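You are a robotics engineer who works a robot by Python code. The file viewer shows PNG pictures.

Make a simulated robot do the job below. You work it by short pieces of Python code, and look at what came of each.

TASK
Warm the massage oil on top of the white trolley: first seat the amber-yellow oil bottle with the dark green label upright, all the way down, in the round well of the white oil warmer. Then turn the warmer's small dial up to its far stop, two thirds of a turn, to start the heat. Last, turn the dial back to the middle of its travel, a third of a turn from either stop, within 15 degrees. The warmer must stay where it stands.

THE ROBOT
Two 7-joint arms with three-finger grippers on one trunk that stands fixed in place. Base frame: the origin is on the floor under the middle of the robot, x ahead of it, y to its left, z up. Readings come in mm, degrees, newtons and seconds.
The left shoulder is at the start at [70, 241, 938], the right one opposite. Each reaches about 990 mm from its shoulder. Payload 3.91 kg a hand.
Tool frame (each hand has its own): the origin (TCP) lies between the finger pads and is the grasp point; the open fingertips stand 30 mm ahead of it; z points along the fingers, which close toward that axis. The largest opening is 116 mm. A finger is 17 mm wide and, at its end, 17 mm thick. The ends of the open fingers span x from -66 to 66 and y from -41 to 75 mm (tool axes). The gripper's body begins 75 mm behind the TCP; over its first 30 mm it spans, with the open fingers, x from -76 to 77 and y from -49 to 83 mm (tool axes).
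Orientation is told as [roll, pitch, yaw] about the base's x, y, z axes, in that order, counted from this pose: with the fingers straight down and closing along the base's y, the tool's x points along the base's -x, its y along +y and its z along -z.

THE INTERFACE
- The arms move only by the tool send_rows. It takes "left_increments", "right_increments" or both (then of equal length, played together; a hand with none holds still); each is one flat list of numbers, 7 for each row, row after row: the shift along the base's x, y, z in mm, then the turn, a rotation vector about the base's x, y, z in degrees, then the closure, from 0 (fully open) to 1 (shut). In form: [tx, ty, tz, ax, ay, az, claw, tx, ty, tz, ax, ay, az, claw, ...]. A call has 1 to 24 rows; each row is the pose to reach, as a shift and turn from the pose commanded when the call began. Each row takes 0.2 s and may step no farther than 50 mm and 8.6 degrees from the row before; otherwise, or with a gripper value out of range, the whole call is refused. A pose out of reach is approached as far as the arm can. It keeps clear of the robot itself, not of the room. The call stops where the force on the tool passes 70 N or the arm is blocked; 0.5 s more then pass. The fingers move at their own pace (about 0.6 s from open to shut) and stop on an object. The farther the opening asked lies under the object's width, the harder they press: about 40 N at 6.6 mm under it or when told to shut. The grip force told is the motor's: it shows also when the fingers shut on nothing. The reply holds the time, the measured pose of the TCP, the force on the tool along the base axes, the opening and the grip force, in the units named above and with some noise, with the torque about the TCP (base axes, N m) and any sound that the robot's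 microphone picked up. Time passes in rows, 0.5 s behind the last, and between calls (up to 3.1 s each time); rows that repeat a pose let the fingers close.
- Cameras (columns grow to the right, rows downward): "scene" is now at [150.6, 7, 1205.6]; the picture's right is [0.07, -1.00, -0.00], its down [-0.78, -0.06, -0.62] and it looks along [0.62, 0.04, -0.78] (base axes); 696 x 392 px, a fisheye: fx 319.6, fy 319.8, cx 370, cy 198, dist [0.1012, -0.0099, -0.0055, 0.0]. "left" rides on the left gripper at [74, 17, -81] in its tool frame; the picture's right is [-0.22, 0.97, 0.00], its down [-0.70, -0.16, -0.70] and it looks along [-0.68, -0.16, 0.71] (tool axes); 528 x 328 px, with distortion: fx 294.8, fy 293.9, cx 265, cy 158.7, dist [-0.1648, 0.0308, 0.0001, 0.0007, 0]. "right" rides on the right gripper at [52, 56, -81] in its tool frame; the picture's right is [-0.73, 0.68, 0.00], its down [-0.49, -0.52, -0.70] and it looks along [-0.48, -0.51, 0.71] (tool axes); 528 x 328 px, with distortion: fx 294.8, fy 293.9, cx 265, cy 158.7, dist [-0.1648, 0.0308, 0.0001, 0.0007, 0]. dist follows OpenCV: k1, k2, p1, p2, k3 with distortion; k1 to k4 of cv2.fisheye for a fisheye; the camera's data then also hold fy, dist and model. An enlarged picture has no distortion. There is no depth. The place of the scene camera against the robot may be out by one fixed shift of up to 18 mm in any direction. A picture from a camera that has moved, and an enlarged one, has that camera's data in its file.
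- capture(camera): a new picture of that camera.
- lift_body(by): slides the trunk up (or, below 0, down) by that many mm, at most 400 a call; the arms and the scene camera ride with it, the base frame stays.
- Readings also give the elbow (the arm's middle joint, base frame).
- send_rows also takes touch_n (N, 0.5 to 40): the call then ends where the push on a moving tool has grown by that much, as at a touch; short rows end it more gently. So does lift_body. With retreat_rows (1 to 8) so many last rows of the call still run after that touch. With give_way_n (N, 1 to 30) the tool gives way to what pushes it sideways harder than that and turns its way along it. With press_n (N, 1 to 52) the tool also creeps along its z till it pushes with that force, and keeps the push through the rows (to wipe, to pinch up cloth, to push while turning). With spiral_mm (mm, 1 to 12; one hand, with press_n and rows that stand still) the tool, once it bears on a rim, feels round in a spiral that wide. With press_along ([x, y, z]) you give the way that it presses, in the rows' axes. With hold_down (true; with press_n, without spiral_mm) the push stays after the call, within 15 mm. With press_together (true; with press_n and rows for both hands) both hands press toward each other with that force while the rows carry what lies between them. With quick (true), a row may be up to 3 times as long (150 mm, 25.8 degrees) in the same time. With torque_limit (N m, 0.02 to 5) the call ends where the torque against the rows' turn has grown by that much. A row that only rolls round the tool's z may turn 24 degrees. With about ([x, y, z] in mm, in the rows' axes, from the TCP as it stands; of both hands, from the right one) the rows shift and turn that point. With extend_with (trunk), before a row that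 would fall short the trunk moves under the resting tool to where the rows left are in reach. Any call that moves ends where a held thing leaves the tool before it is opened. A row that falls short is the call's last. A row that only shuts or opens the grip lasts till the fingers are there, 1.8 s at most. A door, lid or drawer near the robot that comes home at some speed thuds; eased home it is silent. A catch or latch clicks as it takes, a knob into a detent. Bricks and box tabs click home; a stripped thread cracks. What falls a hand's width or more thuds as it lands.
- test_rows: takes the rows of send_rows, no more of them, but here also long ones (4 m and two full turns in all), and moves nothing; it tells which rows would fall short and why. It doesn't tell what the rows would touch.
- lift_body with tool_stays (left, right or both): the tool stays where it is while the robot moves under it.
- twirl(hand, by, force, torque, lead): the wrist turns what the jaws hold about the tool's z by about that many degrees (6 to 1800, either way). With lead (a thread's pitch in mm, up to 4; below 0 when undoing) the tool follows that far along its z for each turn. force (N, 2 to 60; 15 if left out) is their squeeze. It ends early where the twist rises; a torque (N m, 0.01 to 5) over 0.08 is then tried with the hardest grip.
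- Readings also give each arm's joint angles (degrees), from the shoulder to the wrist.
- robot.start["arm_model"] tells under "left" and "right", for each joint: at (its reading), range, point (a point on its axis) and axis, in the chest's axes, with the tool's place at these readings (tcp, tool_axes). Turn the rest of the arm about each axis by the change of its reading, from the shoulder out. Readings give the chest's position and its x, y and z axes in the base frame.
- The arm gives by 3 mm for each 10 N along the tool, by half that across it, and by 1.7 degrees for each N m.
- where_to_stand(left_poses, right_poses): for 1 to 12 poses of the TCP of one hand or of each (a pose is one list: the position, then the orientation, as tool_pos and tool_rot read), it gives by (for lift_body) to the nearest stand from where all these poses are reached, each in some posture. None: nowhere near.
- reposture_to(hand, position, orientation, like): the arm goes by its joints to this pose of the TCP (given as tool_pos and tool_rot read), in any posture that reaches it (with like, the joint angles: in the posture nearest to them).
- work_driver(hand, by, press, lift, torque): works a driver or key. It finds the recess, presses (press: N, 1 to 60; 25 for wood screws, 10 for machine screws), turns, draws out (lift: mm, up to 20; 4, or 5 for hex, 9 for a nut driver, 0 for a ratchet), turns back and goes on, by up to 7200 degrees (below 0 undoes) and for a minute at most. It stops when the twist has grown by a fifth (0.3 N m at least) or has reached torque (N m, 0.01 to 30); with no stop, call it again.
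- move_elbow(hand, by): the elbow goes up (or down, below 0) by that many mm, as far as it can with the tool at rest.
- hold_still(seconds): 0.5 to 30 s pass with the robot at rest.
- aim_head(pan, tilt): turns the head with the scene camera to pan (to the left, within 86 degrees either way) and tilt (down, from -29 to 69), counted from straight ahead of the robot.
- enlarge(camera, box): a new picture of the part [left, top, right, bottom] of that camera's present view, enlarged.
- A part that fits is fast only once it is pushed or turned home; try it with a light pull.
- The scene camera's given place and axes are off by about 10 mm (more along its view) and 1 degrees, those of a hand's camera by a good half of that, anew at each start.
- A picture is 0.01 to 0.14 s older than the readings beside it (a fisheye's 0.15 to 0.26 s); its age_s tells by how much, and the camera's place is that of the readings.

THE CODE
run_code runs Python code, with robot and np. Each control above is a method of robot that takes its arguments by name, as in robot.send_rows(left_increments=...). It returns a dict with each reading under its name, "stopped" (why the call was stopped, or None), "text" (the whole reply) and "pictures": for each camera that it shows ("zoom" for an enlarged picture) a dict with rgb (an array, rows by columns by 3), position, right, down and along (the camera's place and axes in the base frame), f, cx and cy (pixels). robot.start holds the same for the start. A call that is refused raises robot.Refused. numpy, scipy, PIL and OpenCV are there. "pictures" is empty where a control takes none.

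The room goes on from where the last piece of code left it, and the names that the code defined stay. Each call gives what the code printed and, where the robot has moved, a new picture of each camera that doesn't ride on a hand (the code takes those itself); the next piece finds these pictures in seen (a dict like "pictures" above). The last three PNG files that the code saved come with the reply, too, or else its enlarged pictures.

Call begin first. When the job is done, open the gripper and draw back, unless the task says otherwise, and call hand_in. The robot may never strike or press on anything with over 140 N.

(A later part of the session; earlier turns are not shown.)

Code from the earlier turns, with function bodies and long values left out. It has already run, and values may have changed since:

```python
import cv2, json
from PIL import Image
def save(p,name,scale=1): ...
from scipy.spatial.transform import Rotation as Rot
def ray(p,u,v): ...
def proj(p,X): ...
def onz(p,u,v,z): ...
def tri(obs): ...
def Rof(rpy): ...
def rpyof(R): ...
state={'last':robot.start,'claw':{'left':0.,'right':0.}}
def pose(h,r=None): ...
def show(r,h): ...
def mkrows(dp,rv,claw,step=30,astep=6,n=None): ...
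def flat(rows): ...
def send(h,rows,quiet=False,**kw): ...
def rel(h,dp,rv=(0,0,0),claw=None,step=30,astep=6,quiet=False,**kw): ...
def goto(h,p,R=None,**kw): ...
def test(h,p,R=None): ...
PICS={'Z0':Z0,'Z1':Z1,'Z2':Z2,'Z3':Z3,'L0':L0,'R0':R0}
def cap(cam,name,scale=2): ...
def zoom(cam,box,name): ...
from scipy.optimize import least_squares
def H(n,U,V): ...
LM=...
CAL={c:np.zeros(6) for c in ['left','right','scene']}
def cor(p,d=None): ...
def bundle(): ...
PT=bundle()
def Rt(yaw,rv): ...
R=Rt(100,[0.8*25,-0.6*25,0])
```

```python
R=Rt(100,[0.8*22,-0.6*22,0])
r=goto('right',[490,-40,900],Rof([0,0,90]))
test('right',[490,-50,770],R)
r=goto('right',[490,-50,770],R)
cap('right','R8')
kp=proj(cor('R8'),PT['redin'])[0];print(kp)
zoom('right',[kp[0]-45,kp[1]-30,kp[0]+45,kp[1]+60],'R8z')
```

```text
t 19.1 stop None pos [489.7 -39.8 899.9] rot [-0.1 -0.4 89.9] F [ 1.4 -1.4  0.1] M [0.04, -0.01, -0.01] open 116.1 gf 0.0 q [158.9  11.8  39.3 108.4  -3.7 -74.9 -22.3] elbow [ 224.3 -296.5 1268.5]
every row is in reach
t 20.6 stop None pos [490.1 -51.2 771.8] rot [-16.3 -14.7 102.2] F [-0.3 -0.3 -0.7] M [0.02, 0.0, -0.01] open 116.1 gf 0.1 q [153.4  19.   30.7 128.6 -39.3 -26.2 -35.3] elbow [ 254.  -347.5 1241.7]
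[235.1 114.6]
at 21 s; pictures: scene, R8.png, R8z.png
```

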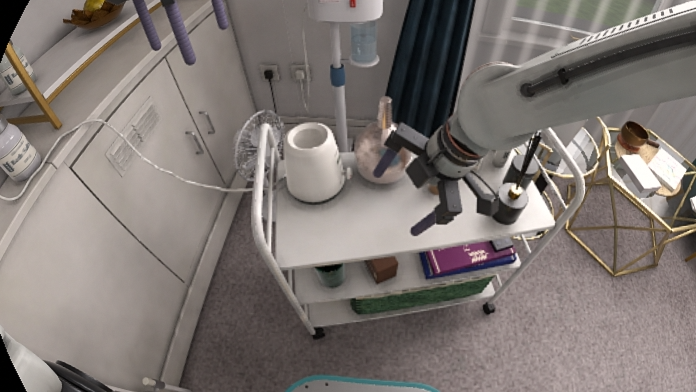

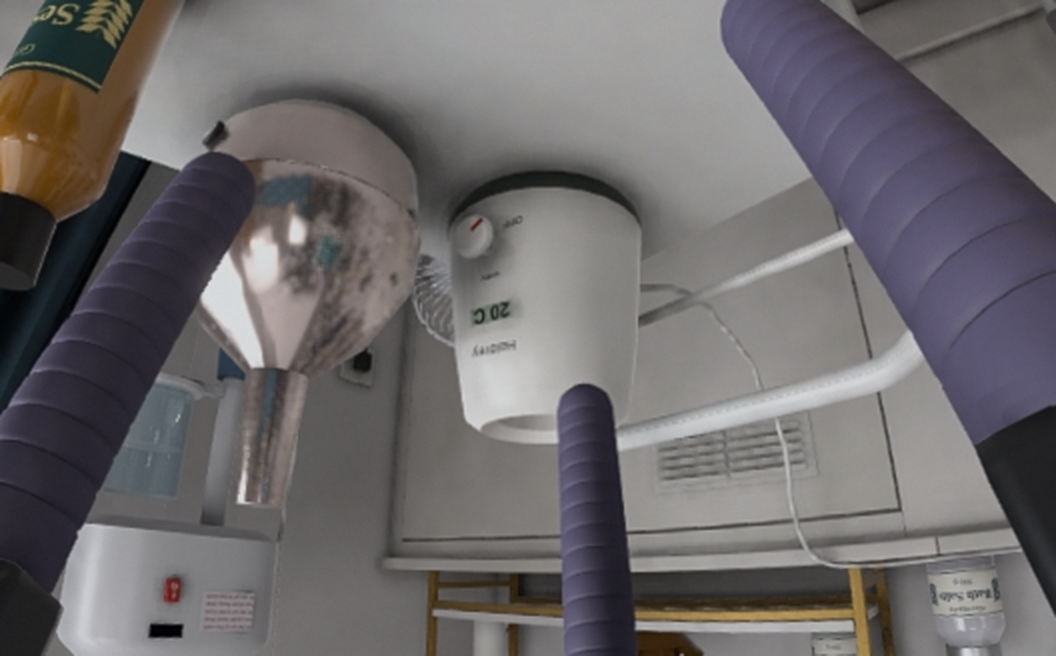

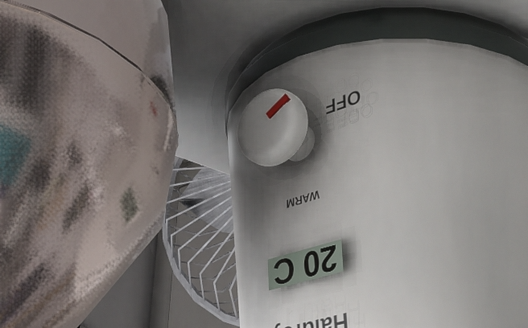

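```python
LM['diff']+=[H('R7',457,589),H('R8',259,503)]
LM['amber']+=[H('R7',273,366)]
LM['cap3']+=[H('R7',122,468)]
LM['well']+=[H('R7',748,532)]
LM['cornerFR']+=[H('R7',88,98)]
LM['disp']+=[H('R7',645,457),('R8z',305,264)]
LM['redout']+=[('R8z',288,96)];LM['redin']+=[('R8z',268,116)]
LM['warmtxt']+=[('R8z',303,199)];LM['offtxt']+=[('R8z',342,102)]
LM['bplug']+=[H('R8',362,361)]
LM['cap2']=[o for o in LM['cap2'] if o[0] not in('R0','R1')]
PT=bundle()
def draw(name,curves,out,scale=2,col=(255,0,0)):
    p=cor(name);im=cv2.resize(np.asarray(p['rgb']).astype(np.uint8),None,fx=scale,fy=scale,interpolation=cv2.INTER_CUBIC)
    for c in curves:
        c=np.atleast_2d(c)
        d=(c-p['position'])@p['along'];n=np.linalg.norm(c-p['position'],axis=1)
        c=c[d>0.45*n]
        if len(c)==0: continue
        uv=(proj(p,c)+.5)*scale-.5
        for a in uv:
            if np.all(np.abs(a)<5000): cv2.circle(im,(int(round(a[0])),int(round(a[1]))),1,col,-1)
    Image.fromarray(im).save(out)
def circ(c,r,ax=(0,0,1),n=48):
    ax=np.array(ax,float);ax/=np.linalg.norm(ax)
    a=np.cross(ax,[1,0,0] if abs(ax[0])<.9 else [0,1,0]);a/=np.linalg.norm(a);b=np.cross(ax,a)
    t=np.linspace(0,2*np.pi,n,endpoint=False)[:,None]
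    return np.array(c)+r*(np.cos(t)*a+np.sin(t)*b)
def fingers(p,R,op):
    cs=[]
    for a in (90,210,330):
        c=np.array([np.cos(np.radians(a)),np.sin(np.radians(a)),0])*(op/2+8.5)
        for z in (30,22,0,-30,-60): cs.append(p+circ(c+[0,0,z],8.5 if z<30 else 4,n=24)@R.T)
    return cs
p,R=pose('right')
draw('R8',fingers(p,R,116.1),'o1.png')
PICS['S8']=seen['scene'];PICS['S8']['cam']='scene'
zoom('scene',[360,110,520,270],'S8z')
draw('S8z',fingers(p,R,116.1),'o2.png',1)
```

```text
diff [695.7  10.7 797.5] [('L0', 0.5), ('L1', 0.7), ('R2', 0.5), ('R3', 1.6), ('R4', 0.4), ('R5', 0.6), ('R6', 0.5), ('Z0', 0.1), ('R7', 1.3), ('R8', 0.4)]
amber [ 649.5 -124.2  741.5] [('R2', 0.7), ('R3', 0.6), ('R4', 0.5), ('R5', 0.2), ('R6', 0.3), ('Z3', 0.2), ('R7', 0.4)]
cap2 [ 724.8 -218.7  684.8] [('R2', 0.4), ('R5', 0.4), ('R6', 0.7), ('Z3', 0.3)]
cap3 [ 789.8 -225.6  692.6] [('R0', 1.4), ('R1', 1.8), ('R2', 1.1), ('R5', 0.3), ('R6', 0.3), ('Z3', 0.3), ('R7', 1.1)]
cap4 [ 746.2 -294.1  722.5] [('R0', 0.8), ('R1', 0.5), ('R2', 0.3), ('R6', 0.4), ('S3z', 0.3)]
cap5 [ 812.5 -302.1  737.6] [('R0', 0.7), ('R1', 0.7), ('R2', 0.8), ('R6', 0.3), ('S3z', 0.2)]
redout [620.   80.2 634.4] [('R2z', 0.4), ('R3z', 0.5), ('R4z', 0.3), ('Z2', 0.3), ('R8z', 0.3)]
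redin [627.2  79.3 639.5] [('R2z', 0.1), ('R3z', 0.2), ('R4z', 0.3), ('Z2', 0.2), ('R8z', 0.1)]
well [638.  167.4 734.7] [('L0', 0.7), ('L1', 1.3), ('R5', 0.5), ('Z1', 1.1), ('R7', 0.9)]
cornerFR [ 569.5 -417.2  578.7] [('R0', 0.2), ('R6', 1.0), ('Z0', 0.1), ('R7', 1.5)]
disp [632.8 105.6 681.5] [('R2z', 0.1), ('R3z', 0.3), ('R4z', 0.2), ('Z2', 0.4), ('R7', 0.5), ('R8z', 0.3)]
bplug [1391.3  564.9  426.7] [('L0', 0.1), ('L1', 0.2), ('R2', 0.7), ('R3', 1.1), ('R4', 0.3), ('R6', 0.1), ('Z0', 0.2), ('R8', 0.3)]
wplug [1395.   415.3  425.3] [('L0', 0.4), ('L1', 0.5), ('R5', 1.3), ('R6', 0.7), ('R3', 2.6), ('R2', 1.2), ('Z0', 0.1)]
warmtxt [631.8 102.1 658.8] [('R2z', 0.2), ('R3z', 0.5), ('R4z', 0.3), ('Z2', 0.3), ('R8z', 0.5)]
offtxt [613.2  99.9 629.1] [('R2z', 0.2), ('R3z', 0.6), ('R4z', 0.1), ('Z2', 0.2), ('R8z', 0.2)]
{'left': [-5.17, 3.7, 14.16, 0.13, 0.01, 0.26], 'right': [3.32, -0.54, -6.96, -0.41, -0.25, -0.08], 'scene': [7.62, 13.35, 24.13, -1.01, -0.19, -0.84]}
at 21 s; pictures: o1.png, S8z.png, o2.png
```

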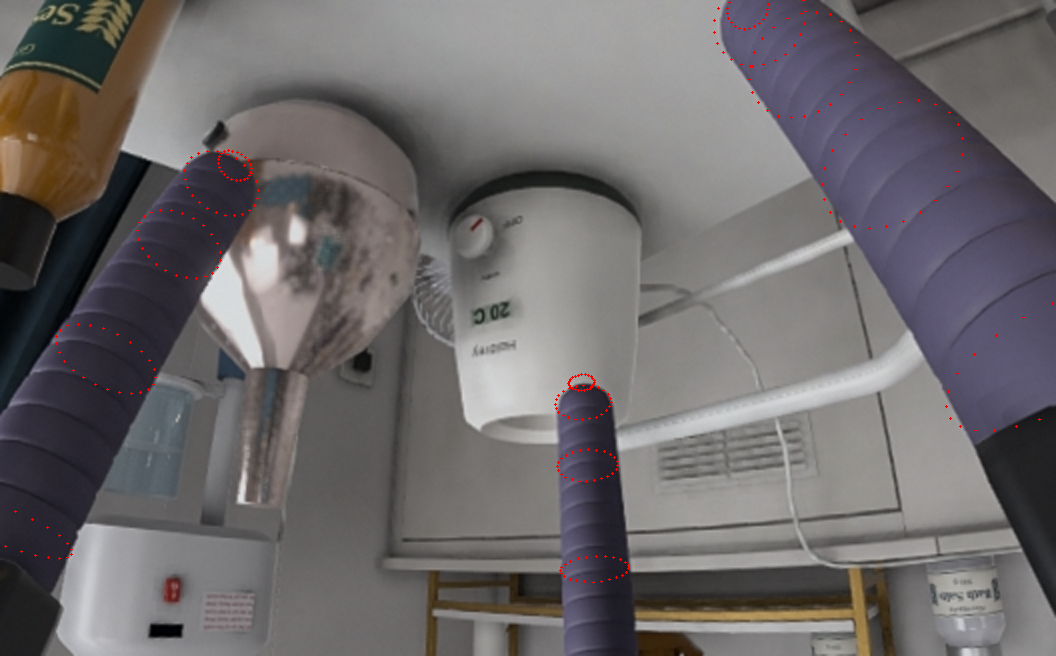

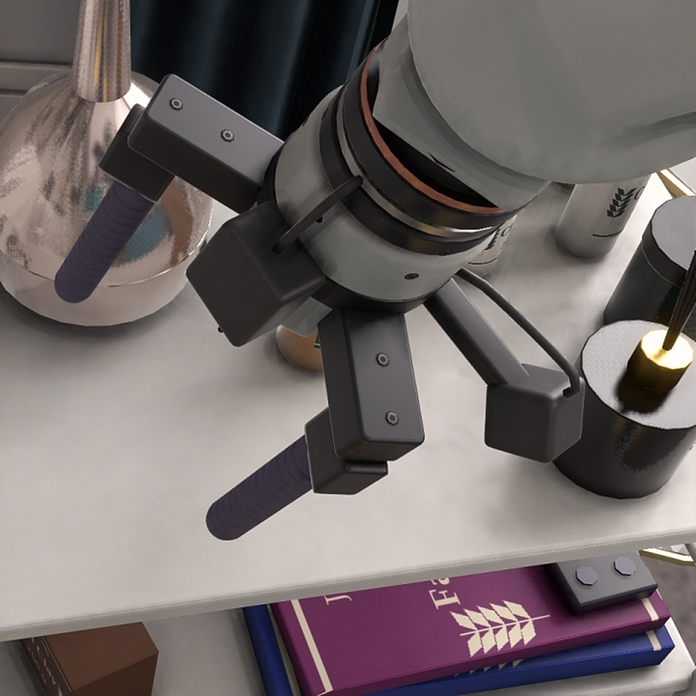

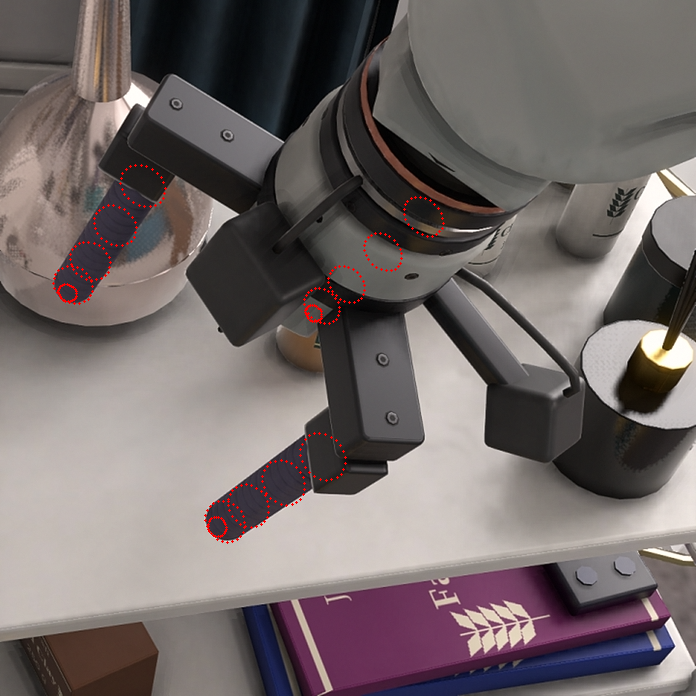

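```python
def axis_rz(name,u,v,cxy):
    # closest approach of a ray to a vertical axis: (radius, z)
    o,d=ray(cor(name),u,v);w=o[:2]-np.array(cxy);t=-(w@d[:2])/(d[:2]@d[:2]);X=o+t*d
    return round(float(np.linalg.norm(X[:2]-cxy)),1),round(float(X[2]),1)
B=PT['amber'][:2];W=PT['well'][:2];D=PT['diff'][:2]
print('bottle',[axis_rz(*o,B) for o in [('Z3',87,400),('Z3',120,255),('Z3',229,275),('Z3',186,425),('Z3',167,188),('Z3',224,190),H('R6',442,290),H('R6',523,290),H('R6',453,200),H('R6',524,200),H('R6',454,360),H('R6',501,360)]])
print('warmer',[axis_rz(*o,W) for o in [H('R8',449,230),H('R8',641,230),H('R8',452,300),H('R8',640,300),H('R8',462,410),H('R8',632,400),('Z1',52,440),('Z1',30,220),('Z1',52,170),('Z1',285,150),('Z1',84,180),('Z1',260,165)]])
print('diffuser',[axis_rz(*o,D) for o in [H('R8',412,165),H('R8',419,220),H('R8',420,260),H('R8',405,305),H('R8',360,345),H('R8',308,378),H('R8',283,500),H('R4',290,210),H('R4',508,205),H('R6',597,285),H('R6',803,290),H('R5',264,185),H('R5',472,185)]])
for zt in (578,583,588):
    print(zt,'bottle front',np.linalg.norm(onz(cor('Z3'),135,457,zt)[:2]-B),np.linalg.norm(onz(cor('R6'),490/2,172/2,zt)[:2]-B),np.linalg.norm(onz(cor('R2'),420/2,54/2,zt)[:2]-B),
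      'warmer',np.linalg.norm(onz(cor('Z1'),205,552,zt)[:2]-W),np.linalg.norm(onz(cor('R8'),545/2,170/2,zt)[:2]-W),np.linalg.norm(onz(cor('R3'),535/2,199/2,zt)[:2]-W))
    print('  edges',onz(cor('Z0'),50,567,zt),onz(cor('R7'),835/2,202/2,zt),onz(cor('R4'),776/2,308/2,zt),onz(cor('R7'),450/2,134/2,zt),onz(cor('Z0'),350,524,zt),onz(cor('R7'),380/2,500/2,zt),onz(cor('Z0'),350,302,zt))
```

```text
bottle [(23.6, 595.7), (24.1, 696.2), (23.8, 699.6), (26.0, 596.3), (11.4, 738.9), (11.4, 744.6), (24.1, 691.1), (23.5, 684.9), (26.7, 598.9), (23.3, 589.5), (12.3, 742.1), (12.4, 739.5)]
warmer [(69.3, 598.2), (69.8, 600.5), (64.0, 652.9), (64.9, 654.6), (53.9, 728.6), (55.0, 723.0), (68.5, 610.5), (52.4, 725.9), (40.3, 745.2), (42.5, 737.3), (30.4, 737.1), (32.7, 730.9)]
diffuser [(58.0, 590.4), (65.8, 631.3), (68.6, 658.5), (62.6, 687.0), (40.6, 711.6), (16.0, 732.5), (11.4, 795.4), (60.4, 704.8), (68.3, 643.4), (66.2, 637.0), (62.0, 692.7), (55.7, 712.8), (67.2, 635.8)]
578 bottle front 15.570965243660277 15.414052976727614 17.05578850670933 warmer 58.53574636778604 53.229353133617906 58.86607394866003
  edges [413.7 205.8 578. ] [406.5 196.5 578. ] [404.4 212.7 578. ] [ 485.2 -109.   578. ] [485.5 -82.3 578. ] [794.8 -50.1 578. ] [810.1 -85.7 578. ]
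583 bottle front 19.37814760672927 18.423834296783625 18.937065217900614 warmer 62.147221967353424 59.731460385959885 62.14918258354882
  edges [411.6 204.1 583. ] [407.8 194.1 583. ] [406.7 207.6 583. ] [ 485.6 -108.1  583. ] [482.8 -81.6 583. ] [791.9 -49.8 583. ] [804.7 -85.  583. ]
588 bottle front 23.29317198556356 21.442675594711424 20.846647771079894 warmer 65.77843440033664 66.23404390523484 65.43323568120331
  edges [409.4 202.4 588. ] [409.  191.8 588. ] [409.1 202.4 588. ] [ 485.9 -107.2  588. ] [480.  -80.9 588. ] [788.9 -49.6 588. ] [799.2 -84.3 588. ]
at 21 s; pictures: none, as the robot has not moved
```

```python
def cyl_hit(name,u,v,cxy,rad):
    o,d=ray(cor(name),u,v);w=o[:2]-np.array(cxy);a=d[:2]@d[:2];b=2*w@d[:2];c=w@w-rad**2
    t=(-b+np.sqrt(b*b-4*a*c))/(2*a);return o+t*d
for rad in (27,29,31): print(rad,cyl_hit(*H('R7',732,507),W,rad),cyl_hit(*H('L1',343,99),W,rad))
cs=[circ([*W,735],40),circ([*W,727],29),circ([*W,640],29),circ([*W,591],69.5,n=90),circ([*B,590],24),circ([*B,698],24),circ([*B,741.5],12,n=24),circ([*B,720],12,n=24)]
draw('R7',cs,'o1.png',3);draw('Z1',cs,'o2.png',1);draw('Z3',cs,'o3.png',1)
```

```text
27 [651.4 190.9 659.7] [658.4 149.7 661.1]
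29 [652.4 192.6 656.6] [659.7 148.1 657.3]
31 [653.4 194.3 653.5] [661.  146.6 653.5]
at 21 s; pictures: o1.png, o2.png, o3.png
```

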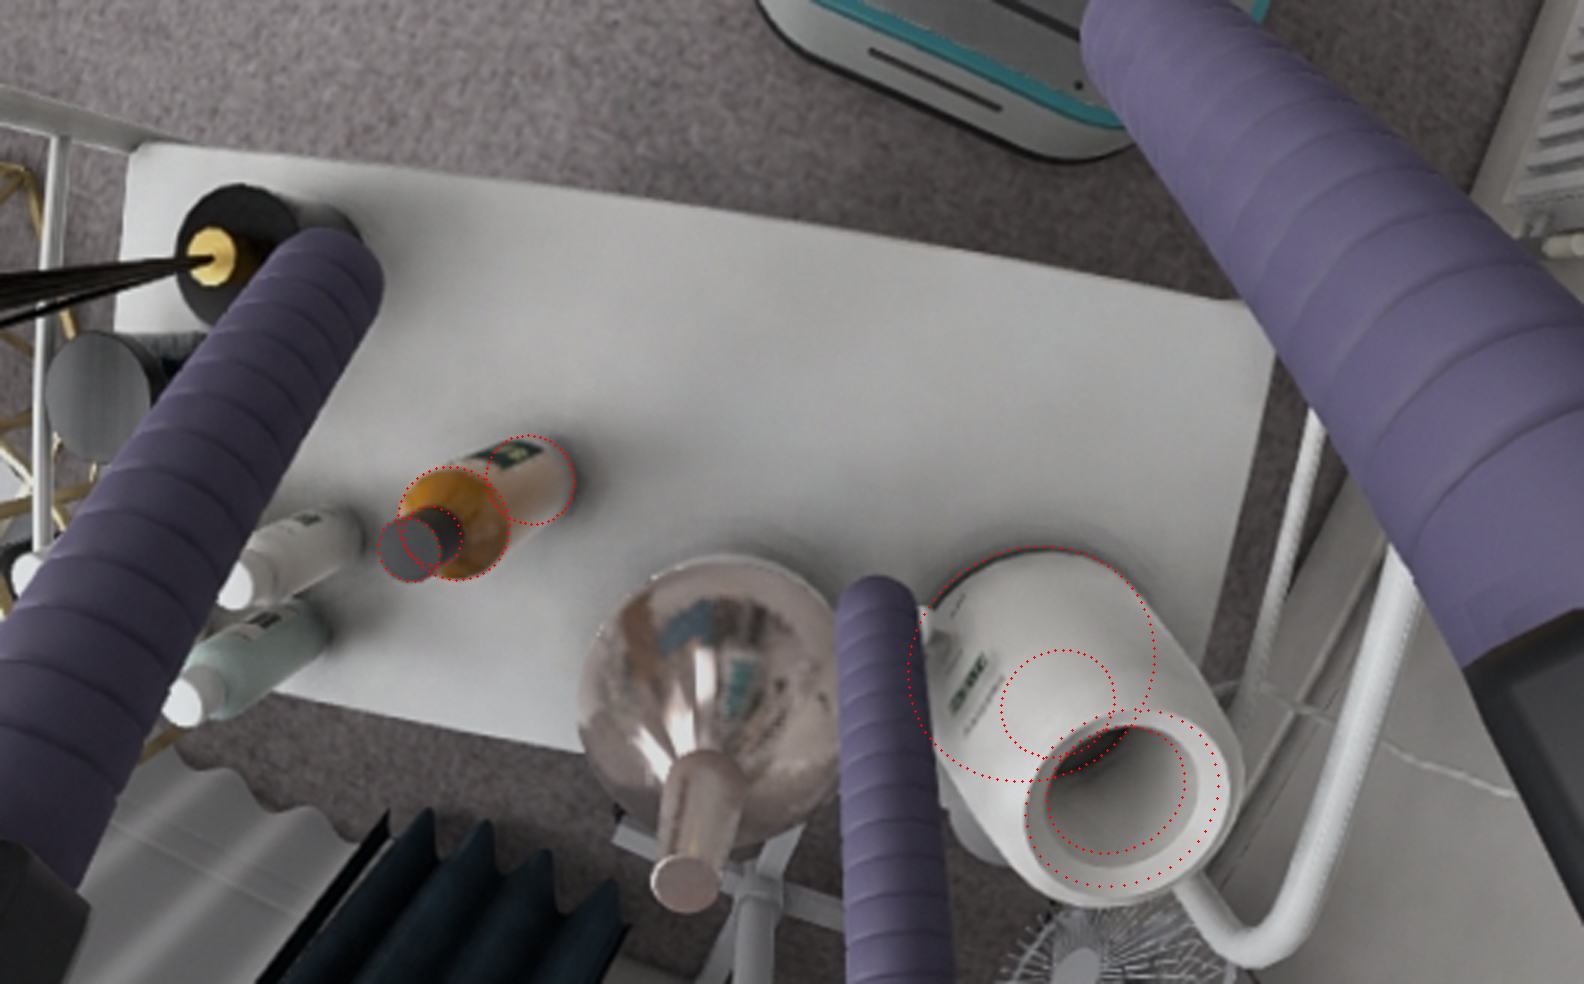

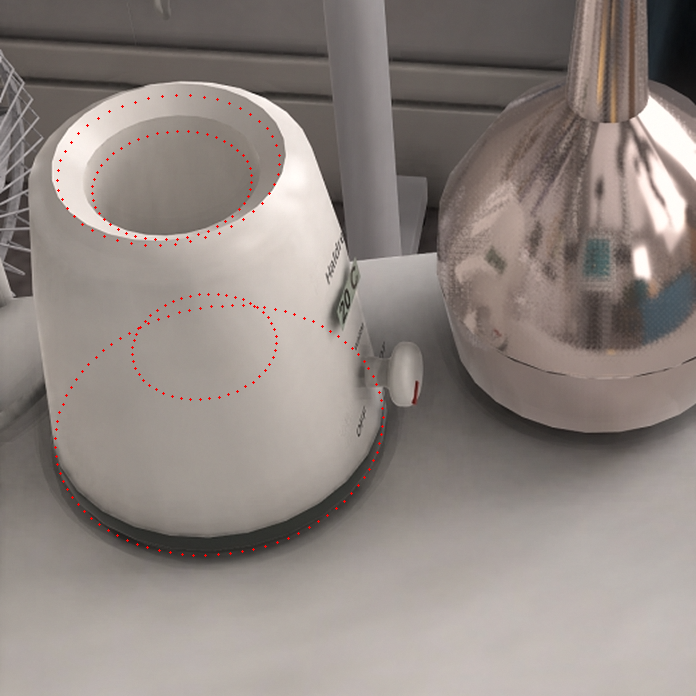

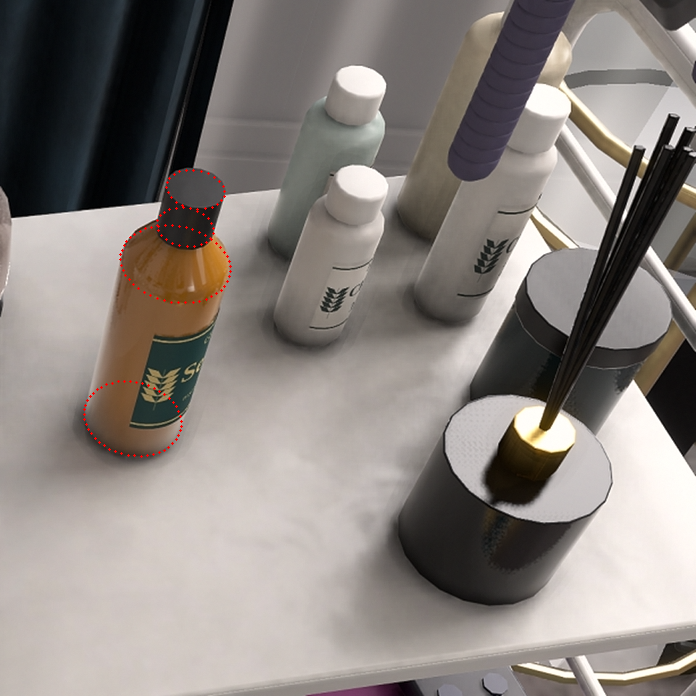

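```python
r=goto('right',[500,-70,880],Rof([0,0,90]))
test('left',[420,390,1020])
r=goto('left',[420,390,1020])
print(robot.where_to_stand(right_poses=[[649.5,-124.2,745,0,0,90],[649.5,-124.2,960,0,0,90],[639,167.5,960,0,0,90],[639,167.5,808,0,0,90]])['text'])
r=goto('right',[B[0],B[1],820],Rof([0,0,90]),claw=0.45)
cap('right','R9')
```

```text
t 22.0 stop None pos [499.3 -72.  879.5] rot [ 0.1  0.3 89.8] F [0.6 0.6 1.2] M [-0.01, -0.02, 0.02] open 116.1 gf 0.0 q [157.8  13.9  36.1 110.1  -7.2 -72.9 -24.7] elbow [ 232.7 -310.8 1264.6]
every row is in reach
t 26.5 stop None pos [ 421.1  390.6 1019.1] rot [-0.1 -0.2  0. ] F [ 0.8 -0.2  0.7] M [0.0, 0.03, -0.01] open 115.7 gf 0.0 q [ 164.7   71.3   51.8  110.4    4.7 -151.2  101.2] elbow [ 125.3  586.2 1071.5]
by: 100.0
t 28.2 stop None pos [ 650.4 -122.1  819.4] rot [ 0.3  0.1 89.9] F [0.5 0.3 0.6] M [0.0, 0.02, 0.0] open 63.5 gf 0.0 q [138.4  12.7  31.3  86.2 -11.3 -76.  -35.5] elbow [ 332.1 -310.2 1190. ]
at 28 s; pictures: scene, R9.png
```

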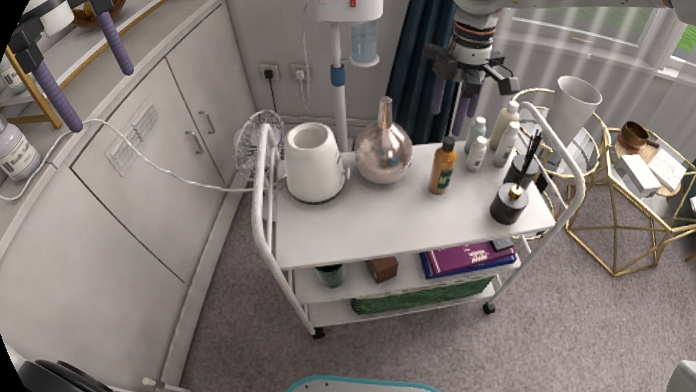

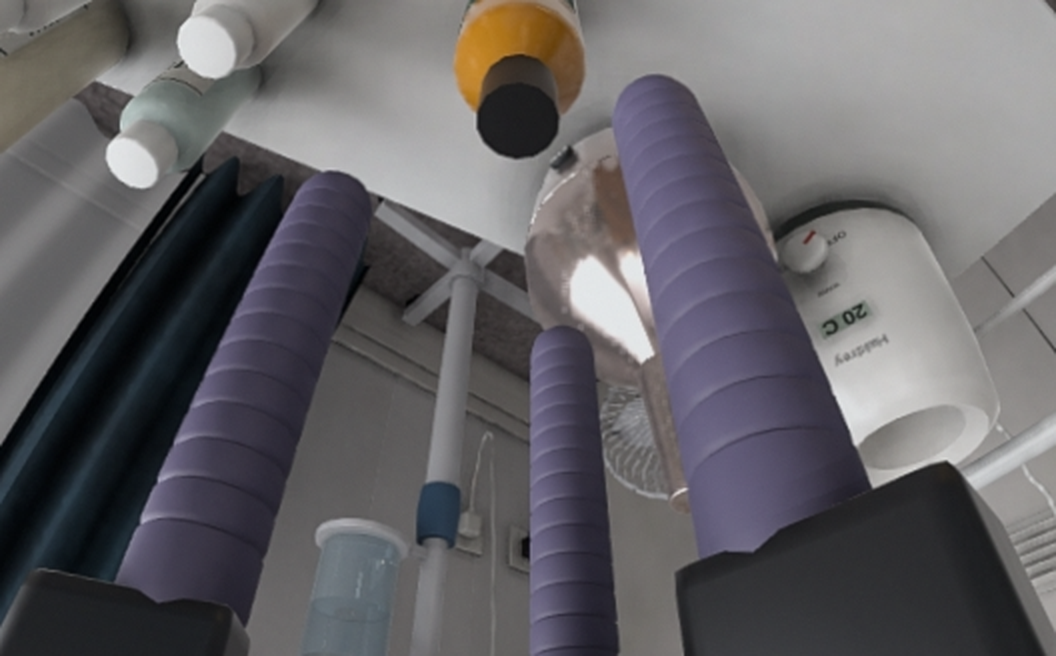

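```python
print(onz(cor('R9'),*H('R9',517,120)[1:],741.5))
LM['amber']+=[H('R9',517,120)]
LM['cap2']+=[H('R9',207,47)];LM['cap3']+=[H('R9',133,162)]
LM['disp']+=[H('R9',846,319)];LM['warmtxt']+=[H('R9',828,290)];LM['offtxt']+=[H('R9',836,239)]
PT=bundle()
for P in ([639,167.5,960],[639,167.5,925],[639,167.5,808],[590,10,925]):
    for yw in (90,60,120):
        print(P,yw,robot.where_to_stand(right_poses=[P+[0,0,yw]])['text'])
```

```text
[ 650.2 -124.6  741.5]
diff [695.7  10.8 797.6] [('L0', 0.6), ('L1', 0.7), ('R2', 0.4), ('R3', 1.7), ('R4', 0.4), ('R5', 0.6), ('R6', 0.7), ('Z0', 0.2), ('R7', 1.4), ('R8', 0.4)]
amber [ 649.7 -124.4  741.2] [('R2', 0.9), ('R3', 0.6), ('R4', 0.2), ('R5', 0.3), ('R6', 0.6), ('Z3', 0.3), ('R7', 0.5), ('R9', 0.4)]
cap2 [ 726.2 -219.9  683.8] [('R2', 1.2), ('R5', 0.4), ('R6', 0.5), ('Z3', 0.6), ('R9', 0.6)]
cap3 [ 790.  -225.6  693. ] [('R0', 1.2), ('R1', 2.0), ('R2', 1.2), ('R5', 0.2), ('R6', 0.2), ('Z3', 0.2), ('R7', 1.1), ('R9', 0.8)]
cap4 [ 746.  -294.   722.9] [('R0', 1.1), ('R1', 0.5), ('R2', 0.2), ('R6', 0.5), ('S3z', 0.3)]
cap5 [ 812.3 -302.   737.9] [('R0', 0.9), ('R1', 0.7), ('R2', 0.8), ('R6', 0.4), ('S3z', 0.2)]
redout [620.1  80.4 634.3] [('R2z', 0.5), ('R3z', 0.5), ('R4z', 0.3), ('Z2', 0.3), ('R8z', 0.4)]
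redin [627.3  79.5 639.4] [('R2z', 0.0), ('R3z', 0.3), ('R4z', 0.3), ('Z2', 0.2), ('R8z', 0.1)]
well [638.  167.6 734.7] [('L0', 0.7), ('L1', 1.2), ('R5', 0.4), ('Z1', 1.2), ('R7', 0.9)]
cornerFR [ 569.5 -417.3  578.7] [('R0', 0.2), ('R6', 0.9), ('Z0', 0.2), ('R7', 1.5)]
disp [632.8 105.7 681.4] [('R2z', 0.1), ('R3z', 0.3), ('R4z', 0.3), ('Z2', 0.3), ('R7', 0.6), ('R8z', 0.3), ('R9', 0.1)]
bplug [1392.2  565.   427.7] [('L0', 0.1), ('L1', 0.2), ('R2', 0.5), ('R3', 1.1), ('R4', 0.3), ('R6', 0.3), ('Z0', 0.2), ('R8', 0.2)]
wplug [1396.3  415.5  425.8] [('L0', 0.4), ('L1', 0.6), ('R5', 1.3), ('R6', 0.6), ('R3', 2.5), ('R2', 1.0), ('Z0', 0.1)]
warmtxt [632.7 102.9 658.1] [('R2z', 0.4), ('R3z', 0.6), ('R4z', 0.2), ('Z2', 0.3), ('R8z', 0.7), ('R9', 0.9)]
offtxt [614.  100.8 628.2] [('R2z', 0.3), ('R3z', 0.5), ('R4z', 0.6), ('Z2', 0.1), ('R8z', 0.3), ('R9', 0.7)]
{'left': [-4.77, 3.49, 13.85, 0.07, 0.01, 0.31], 'right': [3.73, -1.07, -7.18, -0.49, -0.3, -0.1], 'scene': [7.18, 14.31, 23.65, -0.94, -0.17, -0.84]}
[639, 167.5, 960] 90 by: 200.0
[639, 167.5, 960] 60 by: 200.0
[639, 167.5, 960] 120 by: 200.0
[639, 167.5, 925] 90 by: 200.0
[639, 167.5, 925] 60 by: 200.0
[639, 167.5, 925] 120 by: 200.0
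[639, 167.5, 808] 90 by: 100.0
[639, 167.5, 808] 60 by: 100.0
[639, 167.5, 808] 120 by: 100.0
[590, 10, 925] 90 by: 0.0
[590, 10, 925] 60 by: 0.0
[590, 10, 925] 120 by: 0.0
at 28 s; pictures: scene
```

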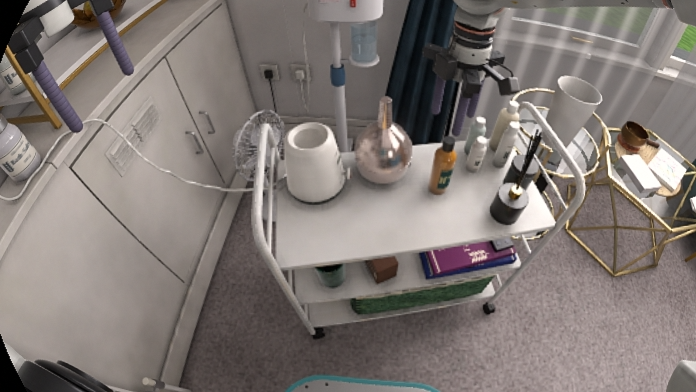

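```python
r=robot.lift_body(by=200);state['last']=r;print(r['text'])
for P in ([650,-124.5,745],[639,167.5,930],[639,167.5,805],[590,10,930]):
    print(P);test('right',P,Rof([0,0,90]))
```

```text
time_s: 31.1
left_tool_pos: [422.7, 390.0, 1220.8]
left_tool_rot: [-0.1, 0.2, 0.0]
left_ft_force: [-0.2, -0.8, -0.3]
left_moment: [0.02, 0.0, 0.01]
left_opening: 115.7
left_grasp_force: 0.1
left_joint angles: [164.2, 71.2, 52.5, 110.1, 5.9, -152.4, 102.4]
left_elbow: [130.5, 583.2, 1269.0]
right_tool_pos: [650.3, -120.7, 1018.9]
right_tool_rot: [0.0, 0.1, 89.9]
right_ft_force: [-0.4, 0.1, 1.2]
right_moment: [-0.01, -0.02, -0.01]
right_opening: 63.5
right_grasp_force: 0.1
right_joint angles: [138.1, 13.3, 32.2, 86.3, -12.3, -76.4, -34.6]
right_elbow: [333.5, -308.1, 1388.4]
trunk travel left (down, up): [-675.0, 165.0]
chest position: [4.3, 1.5, 1135.5]
chest axes: [[1.0, 0.0, -0.0038], [0.0, 1.0, -0.0013], [0.0038, 0.0013, 1.0]]
head pan, tilt: [4.0, 51.5]
[650, -124.5, 745]
every row is in reach
[639, 167.5, 930]
every row is in reach
[639, 167.5, 805]
every row is in reach
[590, 10, 930]
every row is in reach
at 31 s; pictures: scene
```

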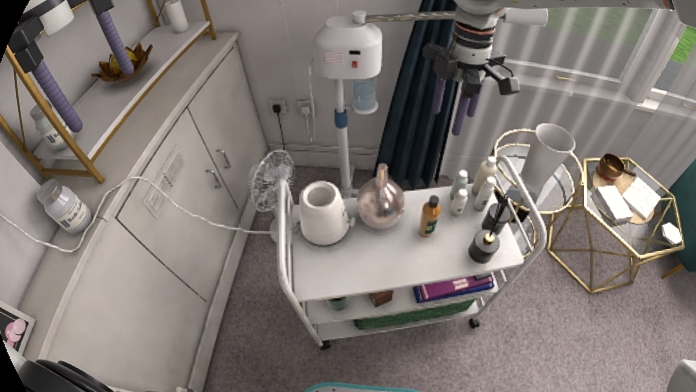

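```python
print('steamer switch',tri([(cor('S3z'),122,47),(cor('R2'),134,313),(cor('R8'),86,294)]))
r=goto('right',[650,-124.5,790],Rof([0,0,90]))
r=goto('right',[650,-124.5,745],Rof([0,0,90]),step=15,touch_n=5)
cap('right','R10')
print(onz(cor('R10'),*proj(cor('R10'),[650,-124.5,741.3])[0],741.3))
draw('R10',[circ([650,-124.5,741.3],12),circ([650,-124.5,720],12),circ([650,-124.5,698],24)],'R10.png')
```

```text
steamer switch (array([1069.1,  123.2,  863. ]), [0.27059391893791285, 0.46655219013133764, 0.22058005330023964])
t 33.3 stop None pos [ 650.  -125.9  790.1] rot [-0.2 -0.3 90.3] F [-0.1  0.4  0.7] M [0.0, 0.0, -0.02] open 63.5 gf 0.1 q [118.3   9.3  26.   86.5 -28.5 -49.8 -39.3] elbow [ 407.6 -289.  1285.3]
t 35.6 stop None pos [ 650.5 -123.8  746.8] rot [ 0.   0.4 89.7] F [-0.8 -0.1 -0.4] M [0.01, 0.0, 0.0] open 63.5 gf 0.0 q [113.4   7.1  24.5  83.8 -30.  -46.3 -39.1] elbow [ 419.8 -274.1 1258.5]
[ 650.  -124.5  741.3]
at 36 s; pictures: scene, R10.png
```

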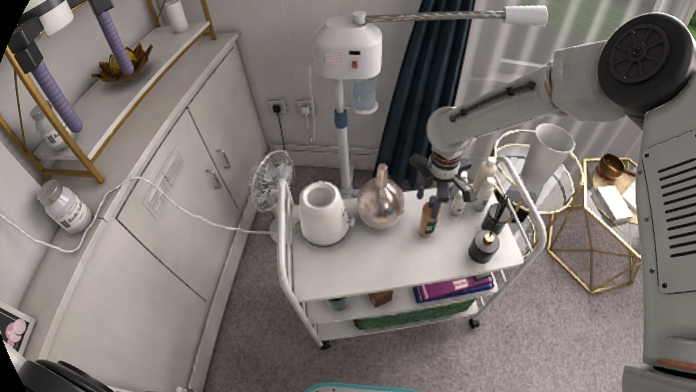

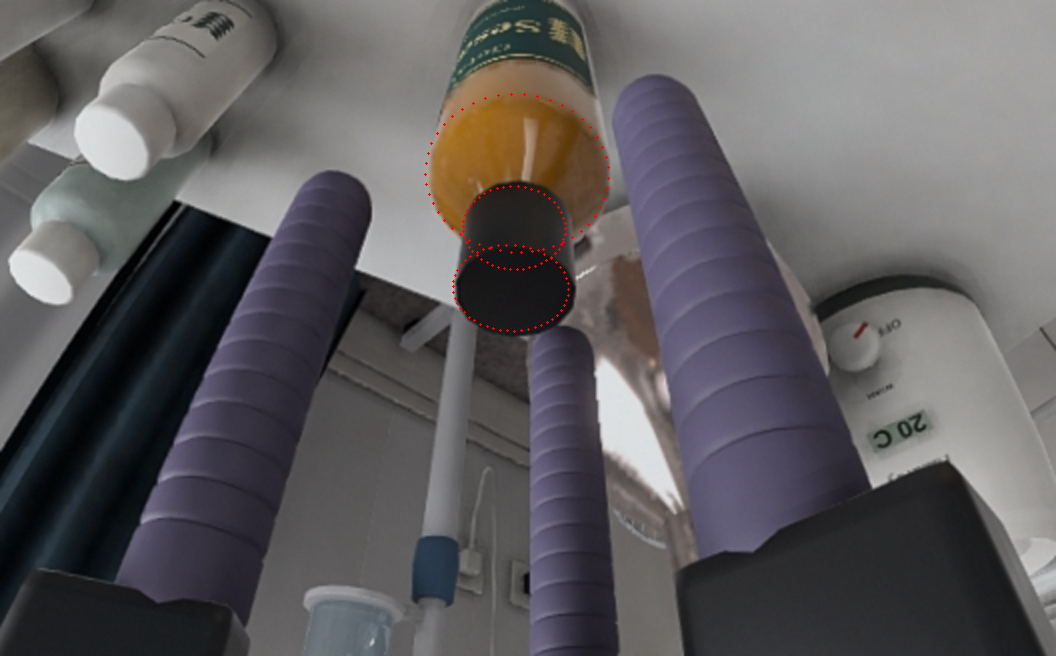

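```python
rows=[[-0.2,-0.3,-1,0,0,0,c] for c in (0.6,0.68,0.73,0.76,0.79,0.82,0.85,0.85,0.85)]
r=send('right',rows)
gp,gR=pose('right')
r=rel('right',[0,0,25],step=8)
r=robot.hold_still(seconds=1);state['last']=r;show(r,'right')
cap('right','R11')
zoom('scene',[380,150,480,250],'S11z')
```

```text
t 38.3 stop None pos [ 649.3 -126.1  744.8] rot [-0.1  0.4 89.9] F [0.  0.2 0.6] M [-0.07, 0.0, 0.01] open 24.1 gf 38.5 q [113.4   7.1  24.4  83.9 -30.  -46.1 -39.2] elbow [ 419.8 -274.1 1258.5]
t 39.5 stop None pos [ 649.2 -124.5  771.1] rot [ 0.   0.  89.8] F [ 0.4 -0.2 -2.7] M [0.0, -0.04, -0.01] open 24.1 gf 39.1 q [116.2   7.8  25.   85.4 -28.6 -48.  -39.1] elbow [ 413.9 -279.7 1276.3]
t 40.5 stop None pos [ 649.3 -124.4  771.1] rot [ 0.   0.  89.8] F [-0.4  0.  -1.9] M [0.0, 0.0, 0.02] open 24.1 gf 38.8 q [116.2   7.8  25.   85.3 -28.6 -48.  -39.1] elbow [ 413.9 -279.7 1276.3]
at 41 s; pictures: scene, R11.png, S11z.png
```

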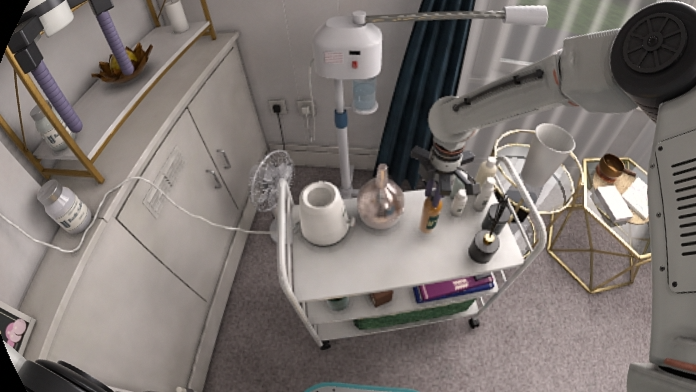

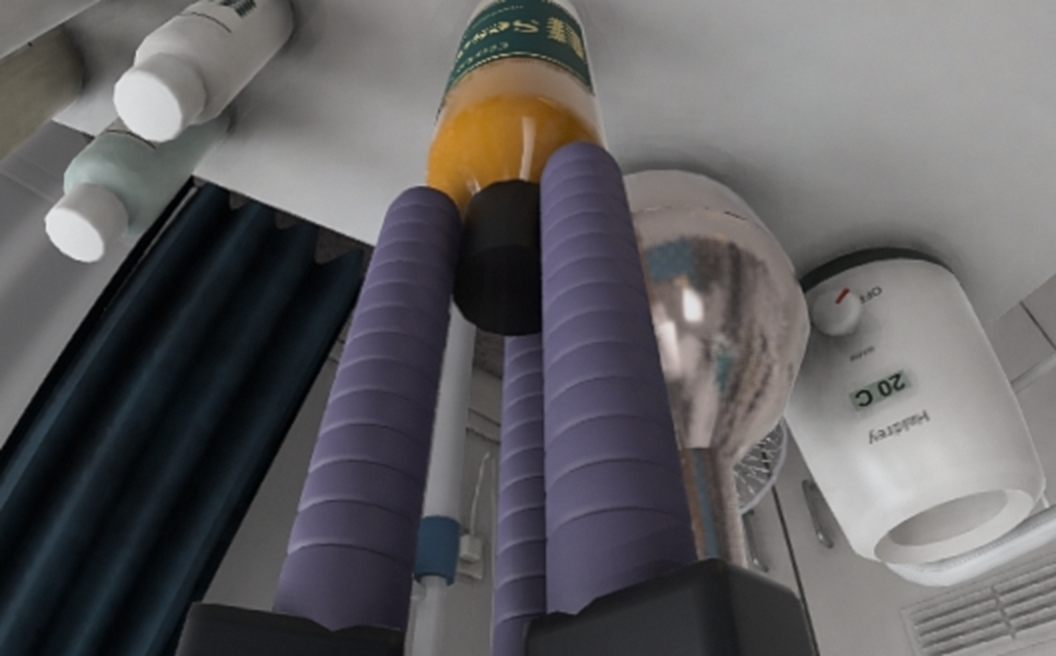

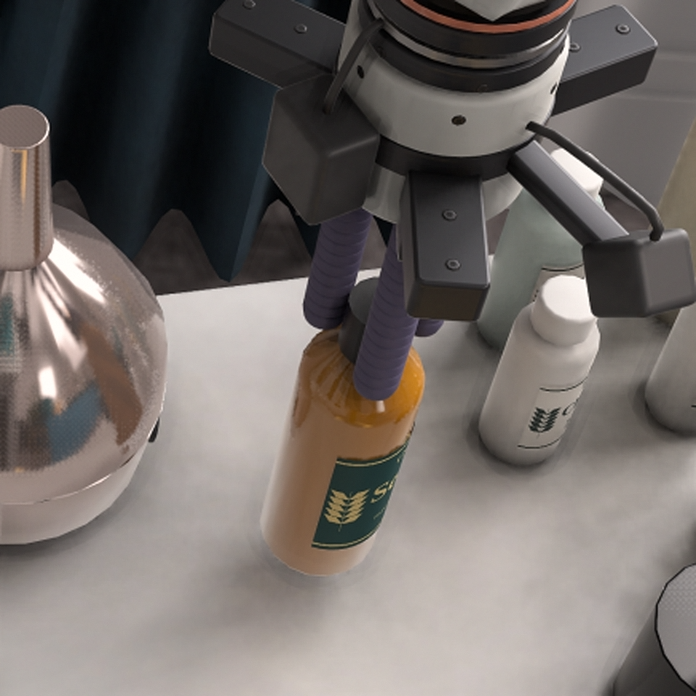

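```python
Rv=Rof([0,0,90])
r=goto('right',[625,-115,935],Rv,step=25)
r=goto('right',[595,10,935],Rv,step=25)
r=goto('right',[615,120,935],Rv,step=25)
cap('right','R12')
r=goto('right',[639,167.5,925],Rv,step=15)
cap('right','R13')
zoom('scene',[275,130,395,250],'S13z')
p,R=pose('right')
cs=[circ([639,167.5,739],41.5),circ([639,167.5,731],31.5),circ(p+R[:,2]*155,23)]
draw('S13z',cs,'S13z.png',1);draw('R12',cs[:2],'R12.png');draw('R13',cs,'R13.png')
```

```text
t 42.4 stop None pos [ 624.6 -115.5  933.1] rot [-0.1  0.2 90.2] F [ 0.5  0.2 -2. ] M [0.01, 0.01, 0.01] open 24.1 gf 38.7 q [134.6  11.9  29.   94.5 -20.  -61.6 -35.6] elbow [ 349.2 -303.7 1373.1]
t 44.1 stop None pos [594.9  11.4 933.3] rot [ 0.  -0.1 90.2] F [-0.2  0.  -2.3] M [0.01, -0.02, -0.01] open 24.1 gf 38.8 q [133.8  -0.3  35.8  91.3 -15.  -61.6 -26.5] elbow [ 352.  -220.2 1376.6]
t 45.7 stop None pos [615.1 119.8 937.7] rot [ 0.1 -0.2 89.7] F [-0.1  0.1 -2.1] M [0.04, 0.02, -0.01] open 24.1 gf 38.9 q [127.3 -12.7  39.1  73.1  -7.8 -70.3 -21.4] elbow [ 370.1 -137.7 1334.8]
t 47.1 stop None pos [638.7 166.7 923.7] rot [-0.2  0.1 90.1] F [-0.3 -0.7 -1.2] M [-0.01, 0.01, 0.01] open 24.1 gf 39.1 q [118.1 -17.   43.7  58.5 -11.5 -78.9 -16.6] elbow [ 386.3 -111.5 1279.4]
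at 47 s; pictures: scene, S13z.png, R12.png, R13.png
```

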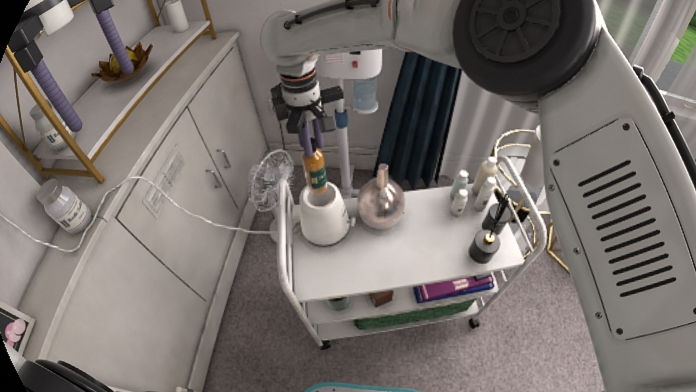

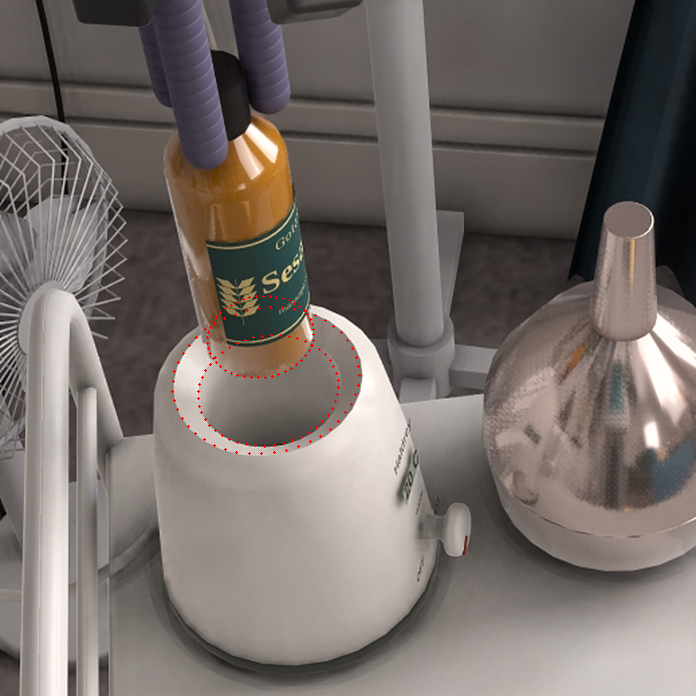

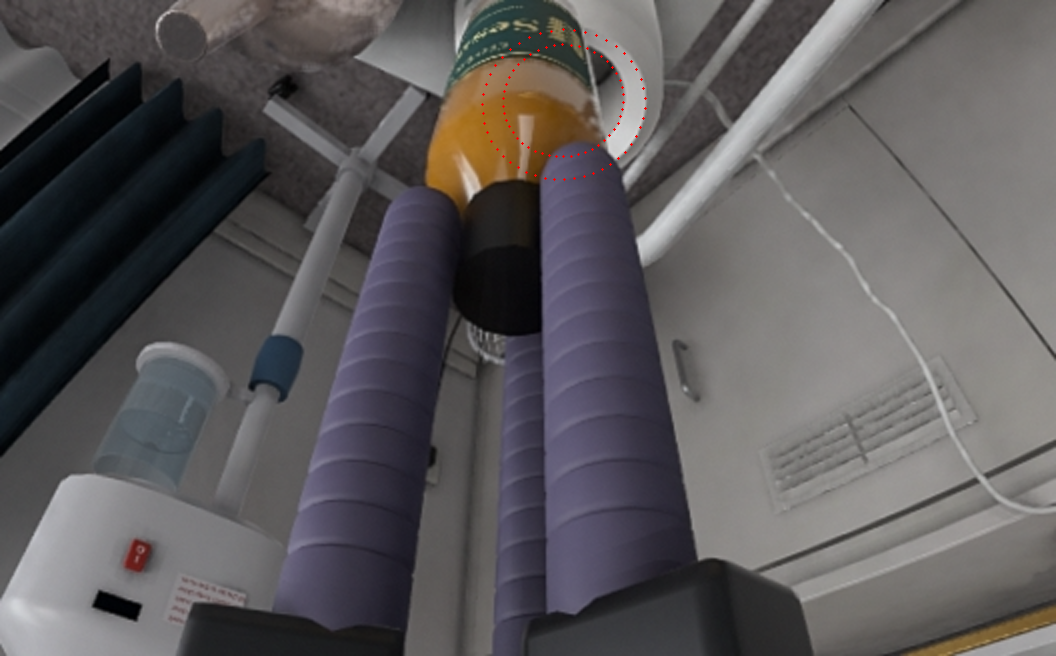

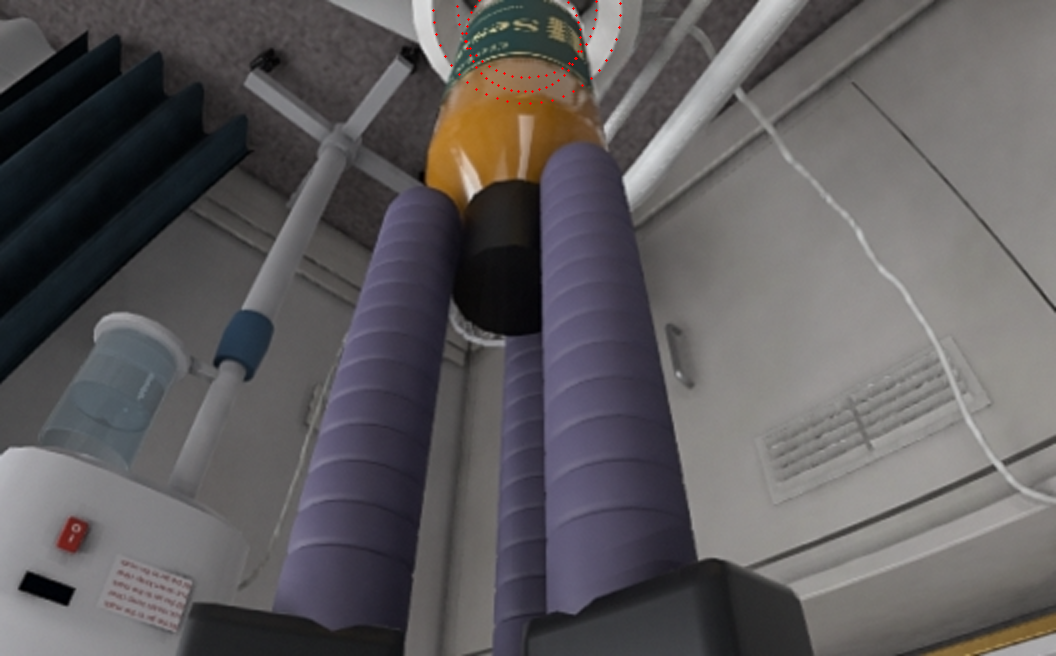

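```python
r=goto('right',[639,167.5,825],Rv,step=10,touch_n=4)
if not r['stopped']:
    r=rel('right',[0,0,-24],step=1.5,touch_n=4)
print(r['text'])
cap('right','R14')
zoom('scene',[275,130,395,250],'S14z')
```

```text
t 51.5 stop None pos [640.1 167.9 826.4] rot [ 0.1  0.2 90.1] F [-0.6  0.5 -2.3] M [0.01, 0.01, 0.03] open 24.1 gf 38.3 q [106.8 -17.4  44.   55.9 -22.7 -73.3 -15.5] elbow [ 407.4 -110.8 1212.5]
t 55.2 stop None pos [639.1 168.  802.1] rot [ 0.1  0.2 90.1] F [-0.8  0.3 -2.5] M [0.03, 0.01, 0.03] open 24.1 gf 38.4 q [104.6 -18.1  42.6  54.9 -23.8 -71.3 -16.3] elbow [ 407.4 -102.4 1200.1]
time_s: 55.2
left_tool_pos: [421.8, 390.4, 1220.8]
left_tool_rot: [-0.1, 0.2, 0.0]
left_ft_force: [-0.3, -0.4, 0.4]
left_moment: [0.01, -0.01, -0.01]
left_opening: 115.7
left_grasp_force: 0.1
left_joint angles: [164.3, 71.0, 52.5, 110.2, 6.0, -152.3, 102.5]
left_elbow: [130.9, 583.2, 1271.7]
right_tool_pos: [639.1, 168.0, 802.1]
right_tool_rot: [0.1, 0.2, 90.1]
right_ft_force: [-0.8, 0.3, -2.5]
right_moment: [0.03, 0.01, 0.03]
right_opening: 24.1
right_grasp_force: 38.4
right_joint angles: [104.6, -18.1, 42.6, 54.9, -23.8, -71.3, -16.3]
right_elbow: [407.4, -102.4, 1200.1]
right joints allow a turn about the tool's z of: [50.0, -170.0]
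trunk travel left (down, up): [-675.0, 165.0]
chest position: [4.0, 3.6, 1135.2]
chest axes: [[1.0, 0.0, -0.004], [0.0, 1.0, -0.0025], [0.004, 0.0025, 1.0]]
head pan, tilt: [4.0, 51.5]
at 55 s; pictures: scene, R14.png, S14z.png
```

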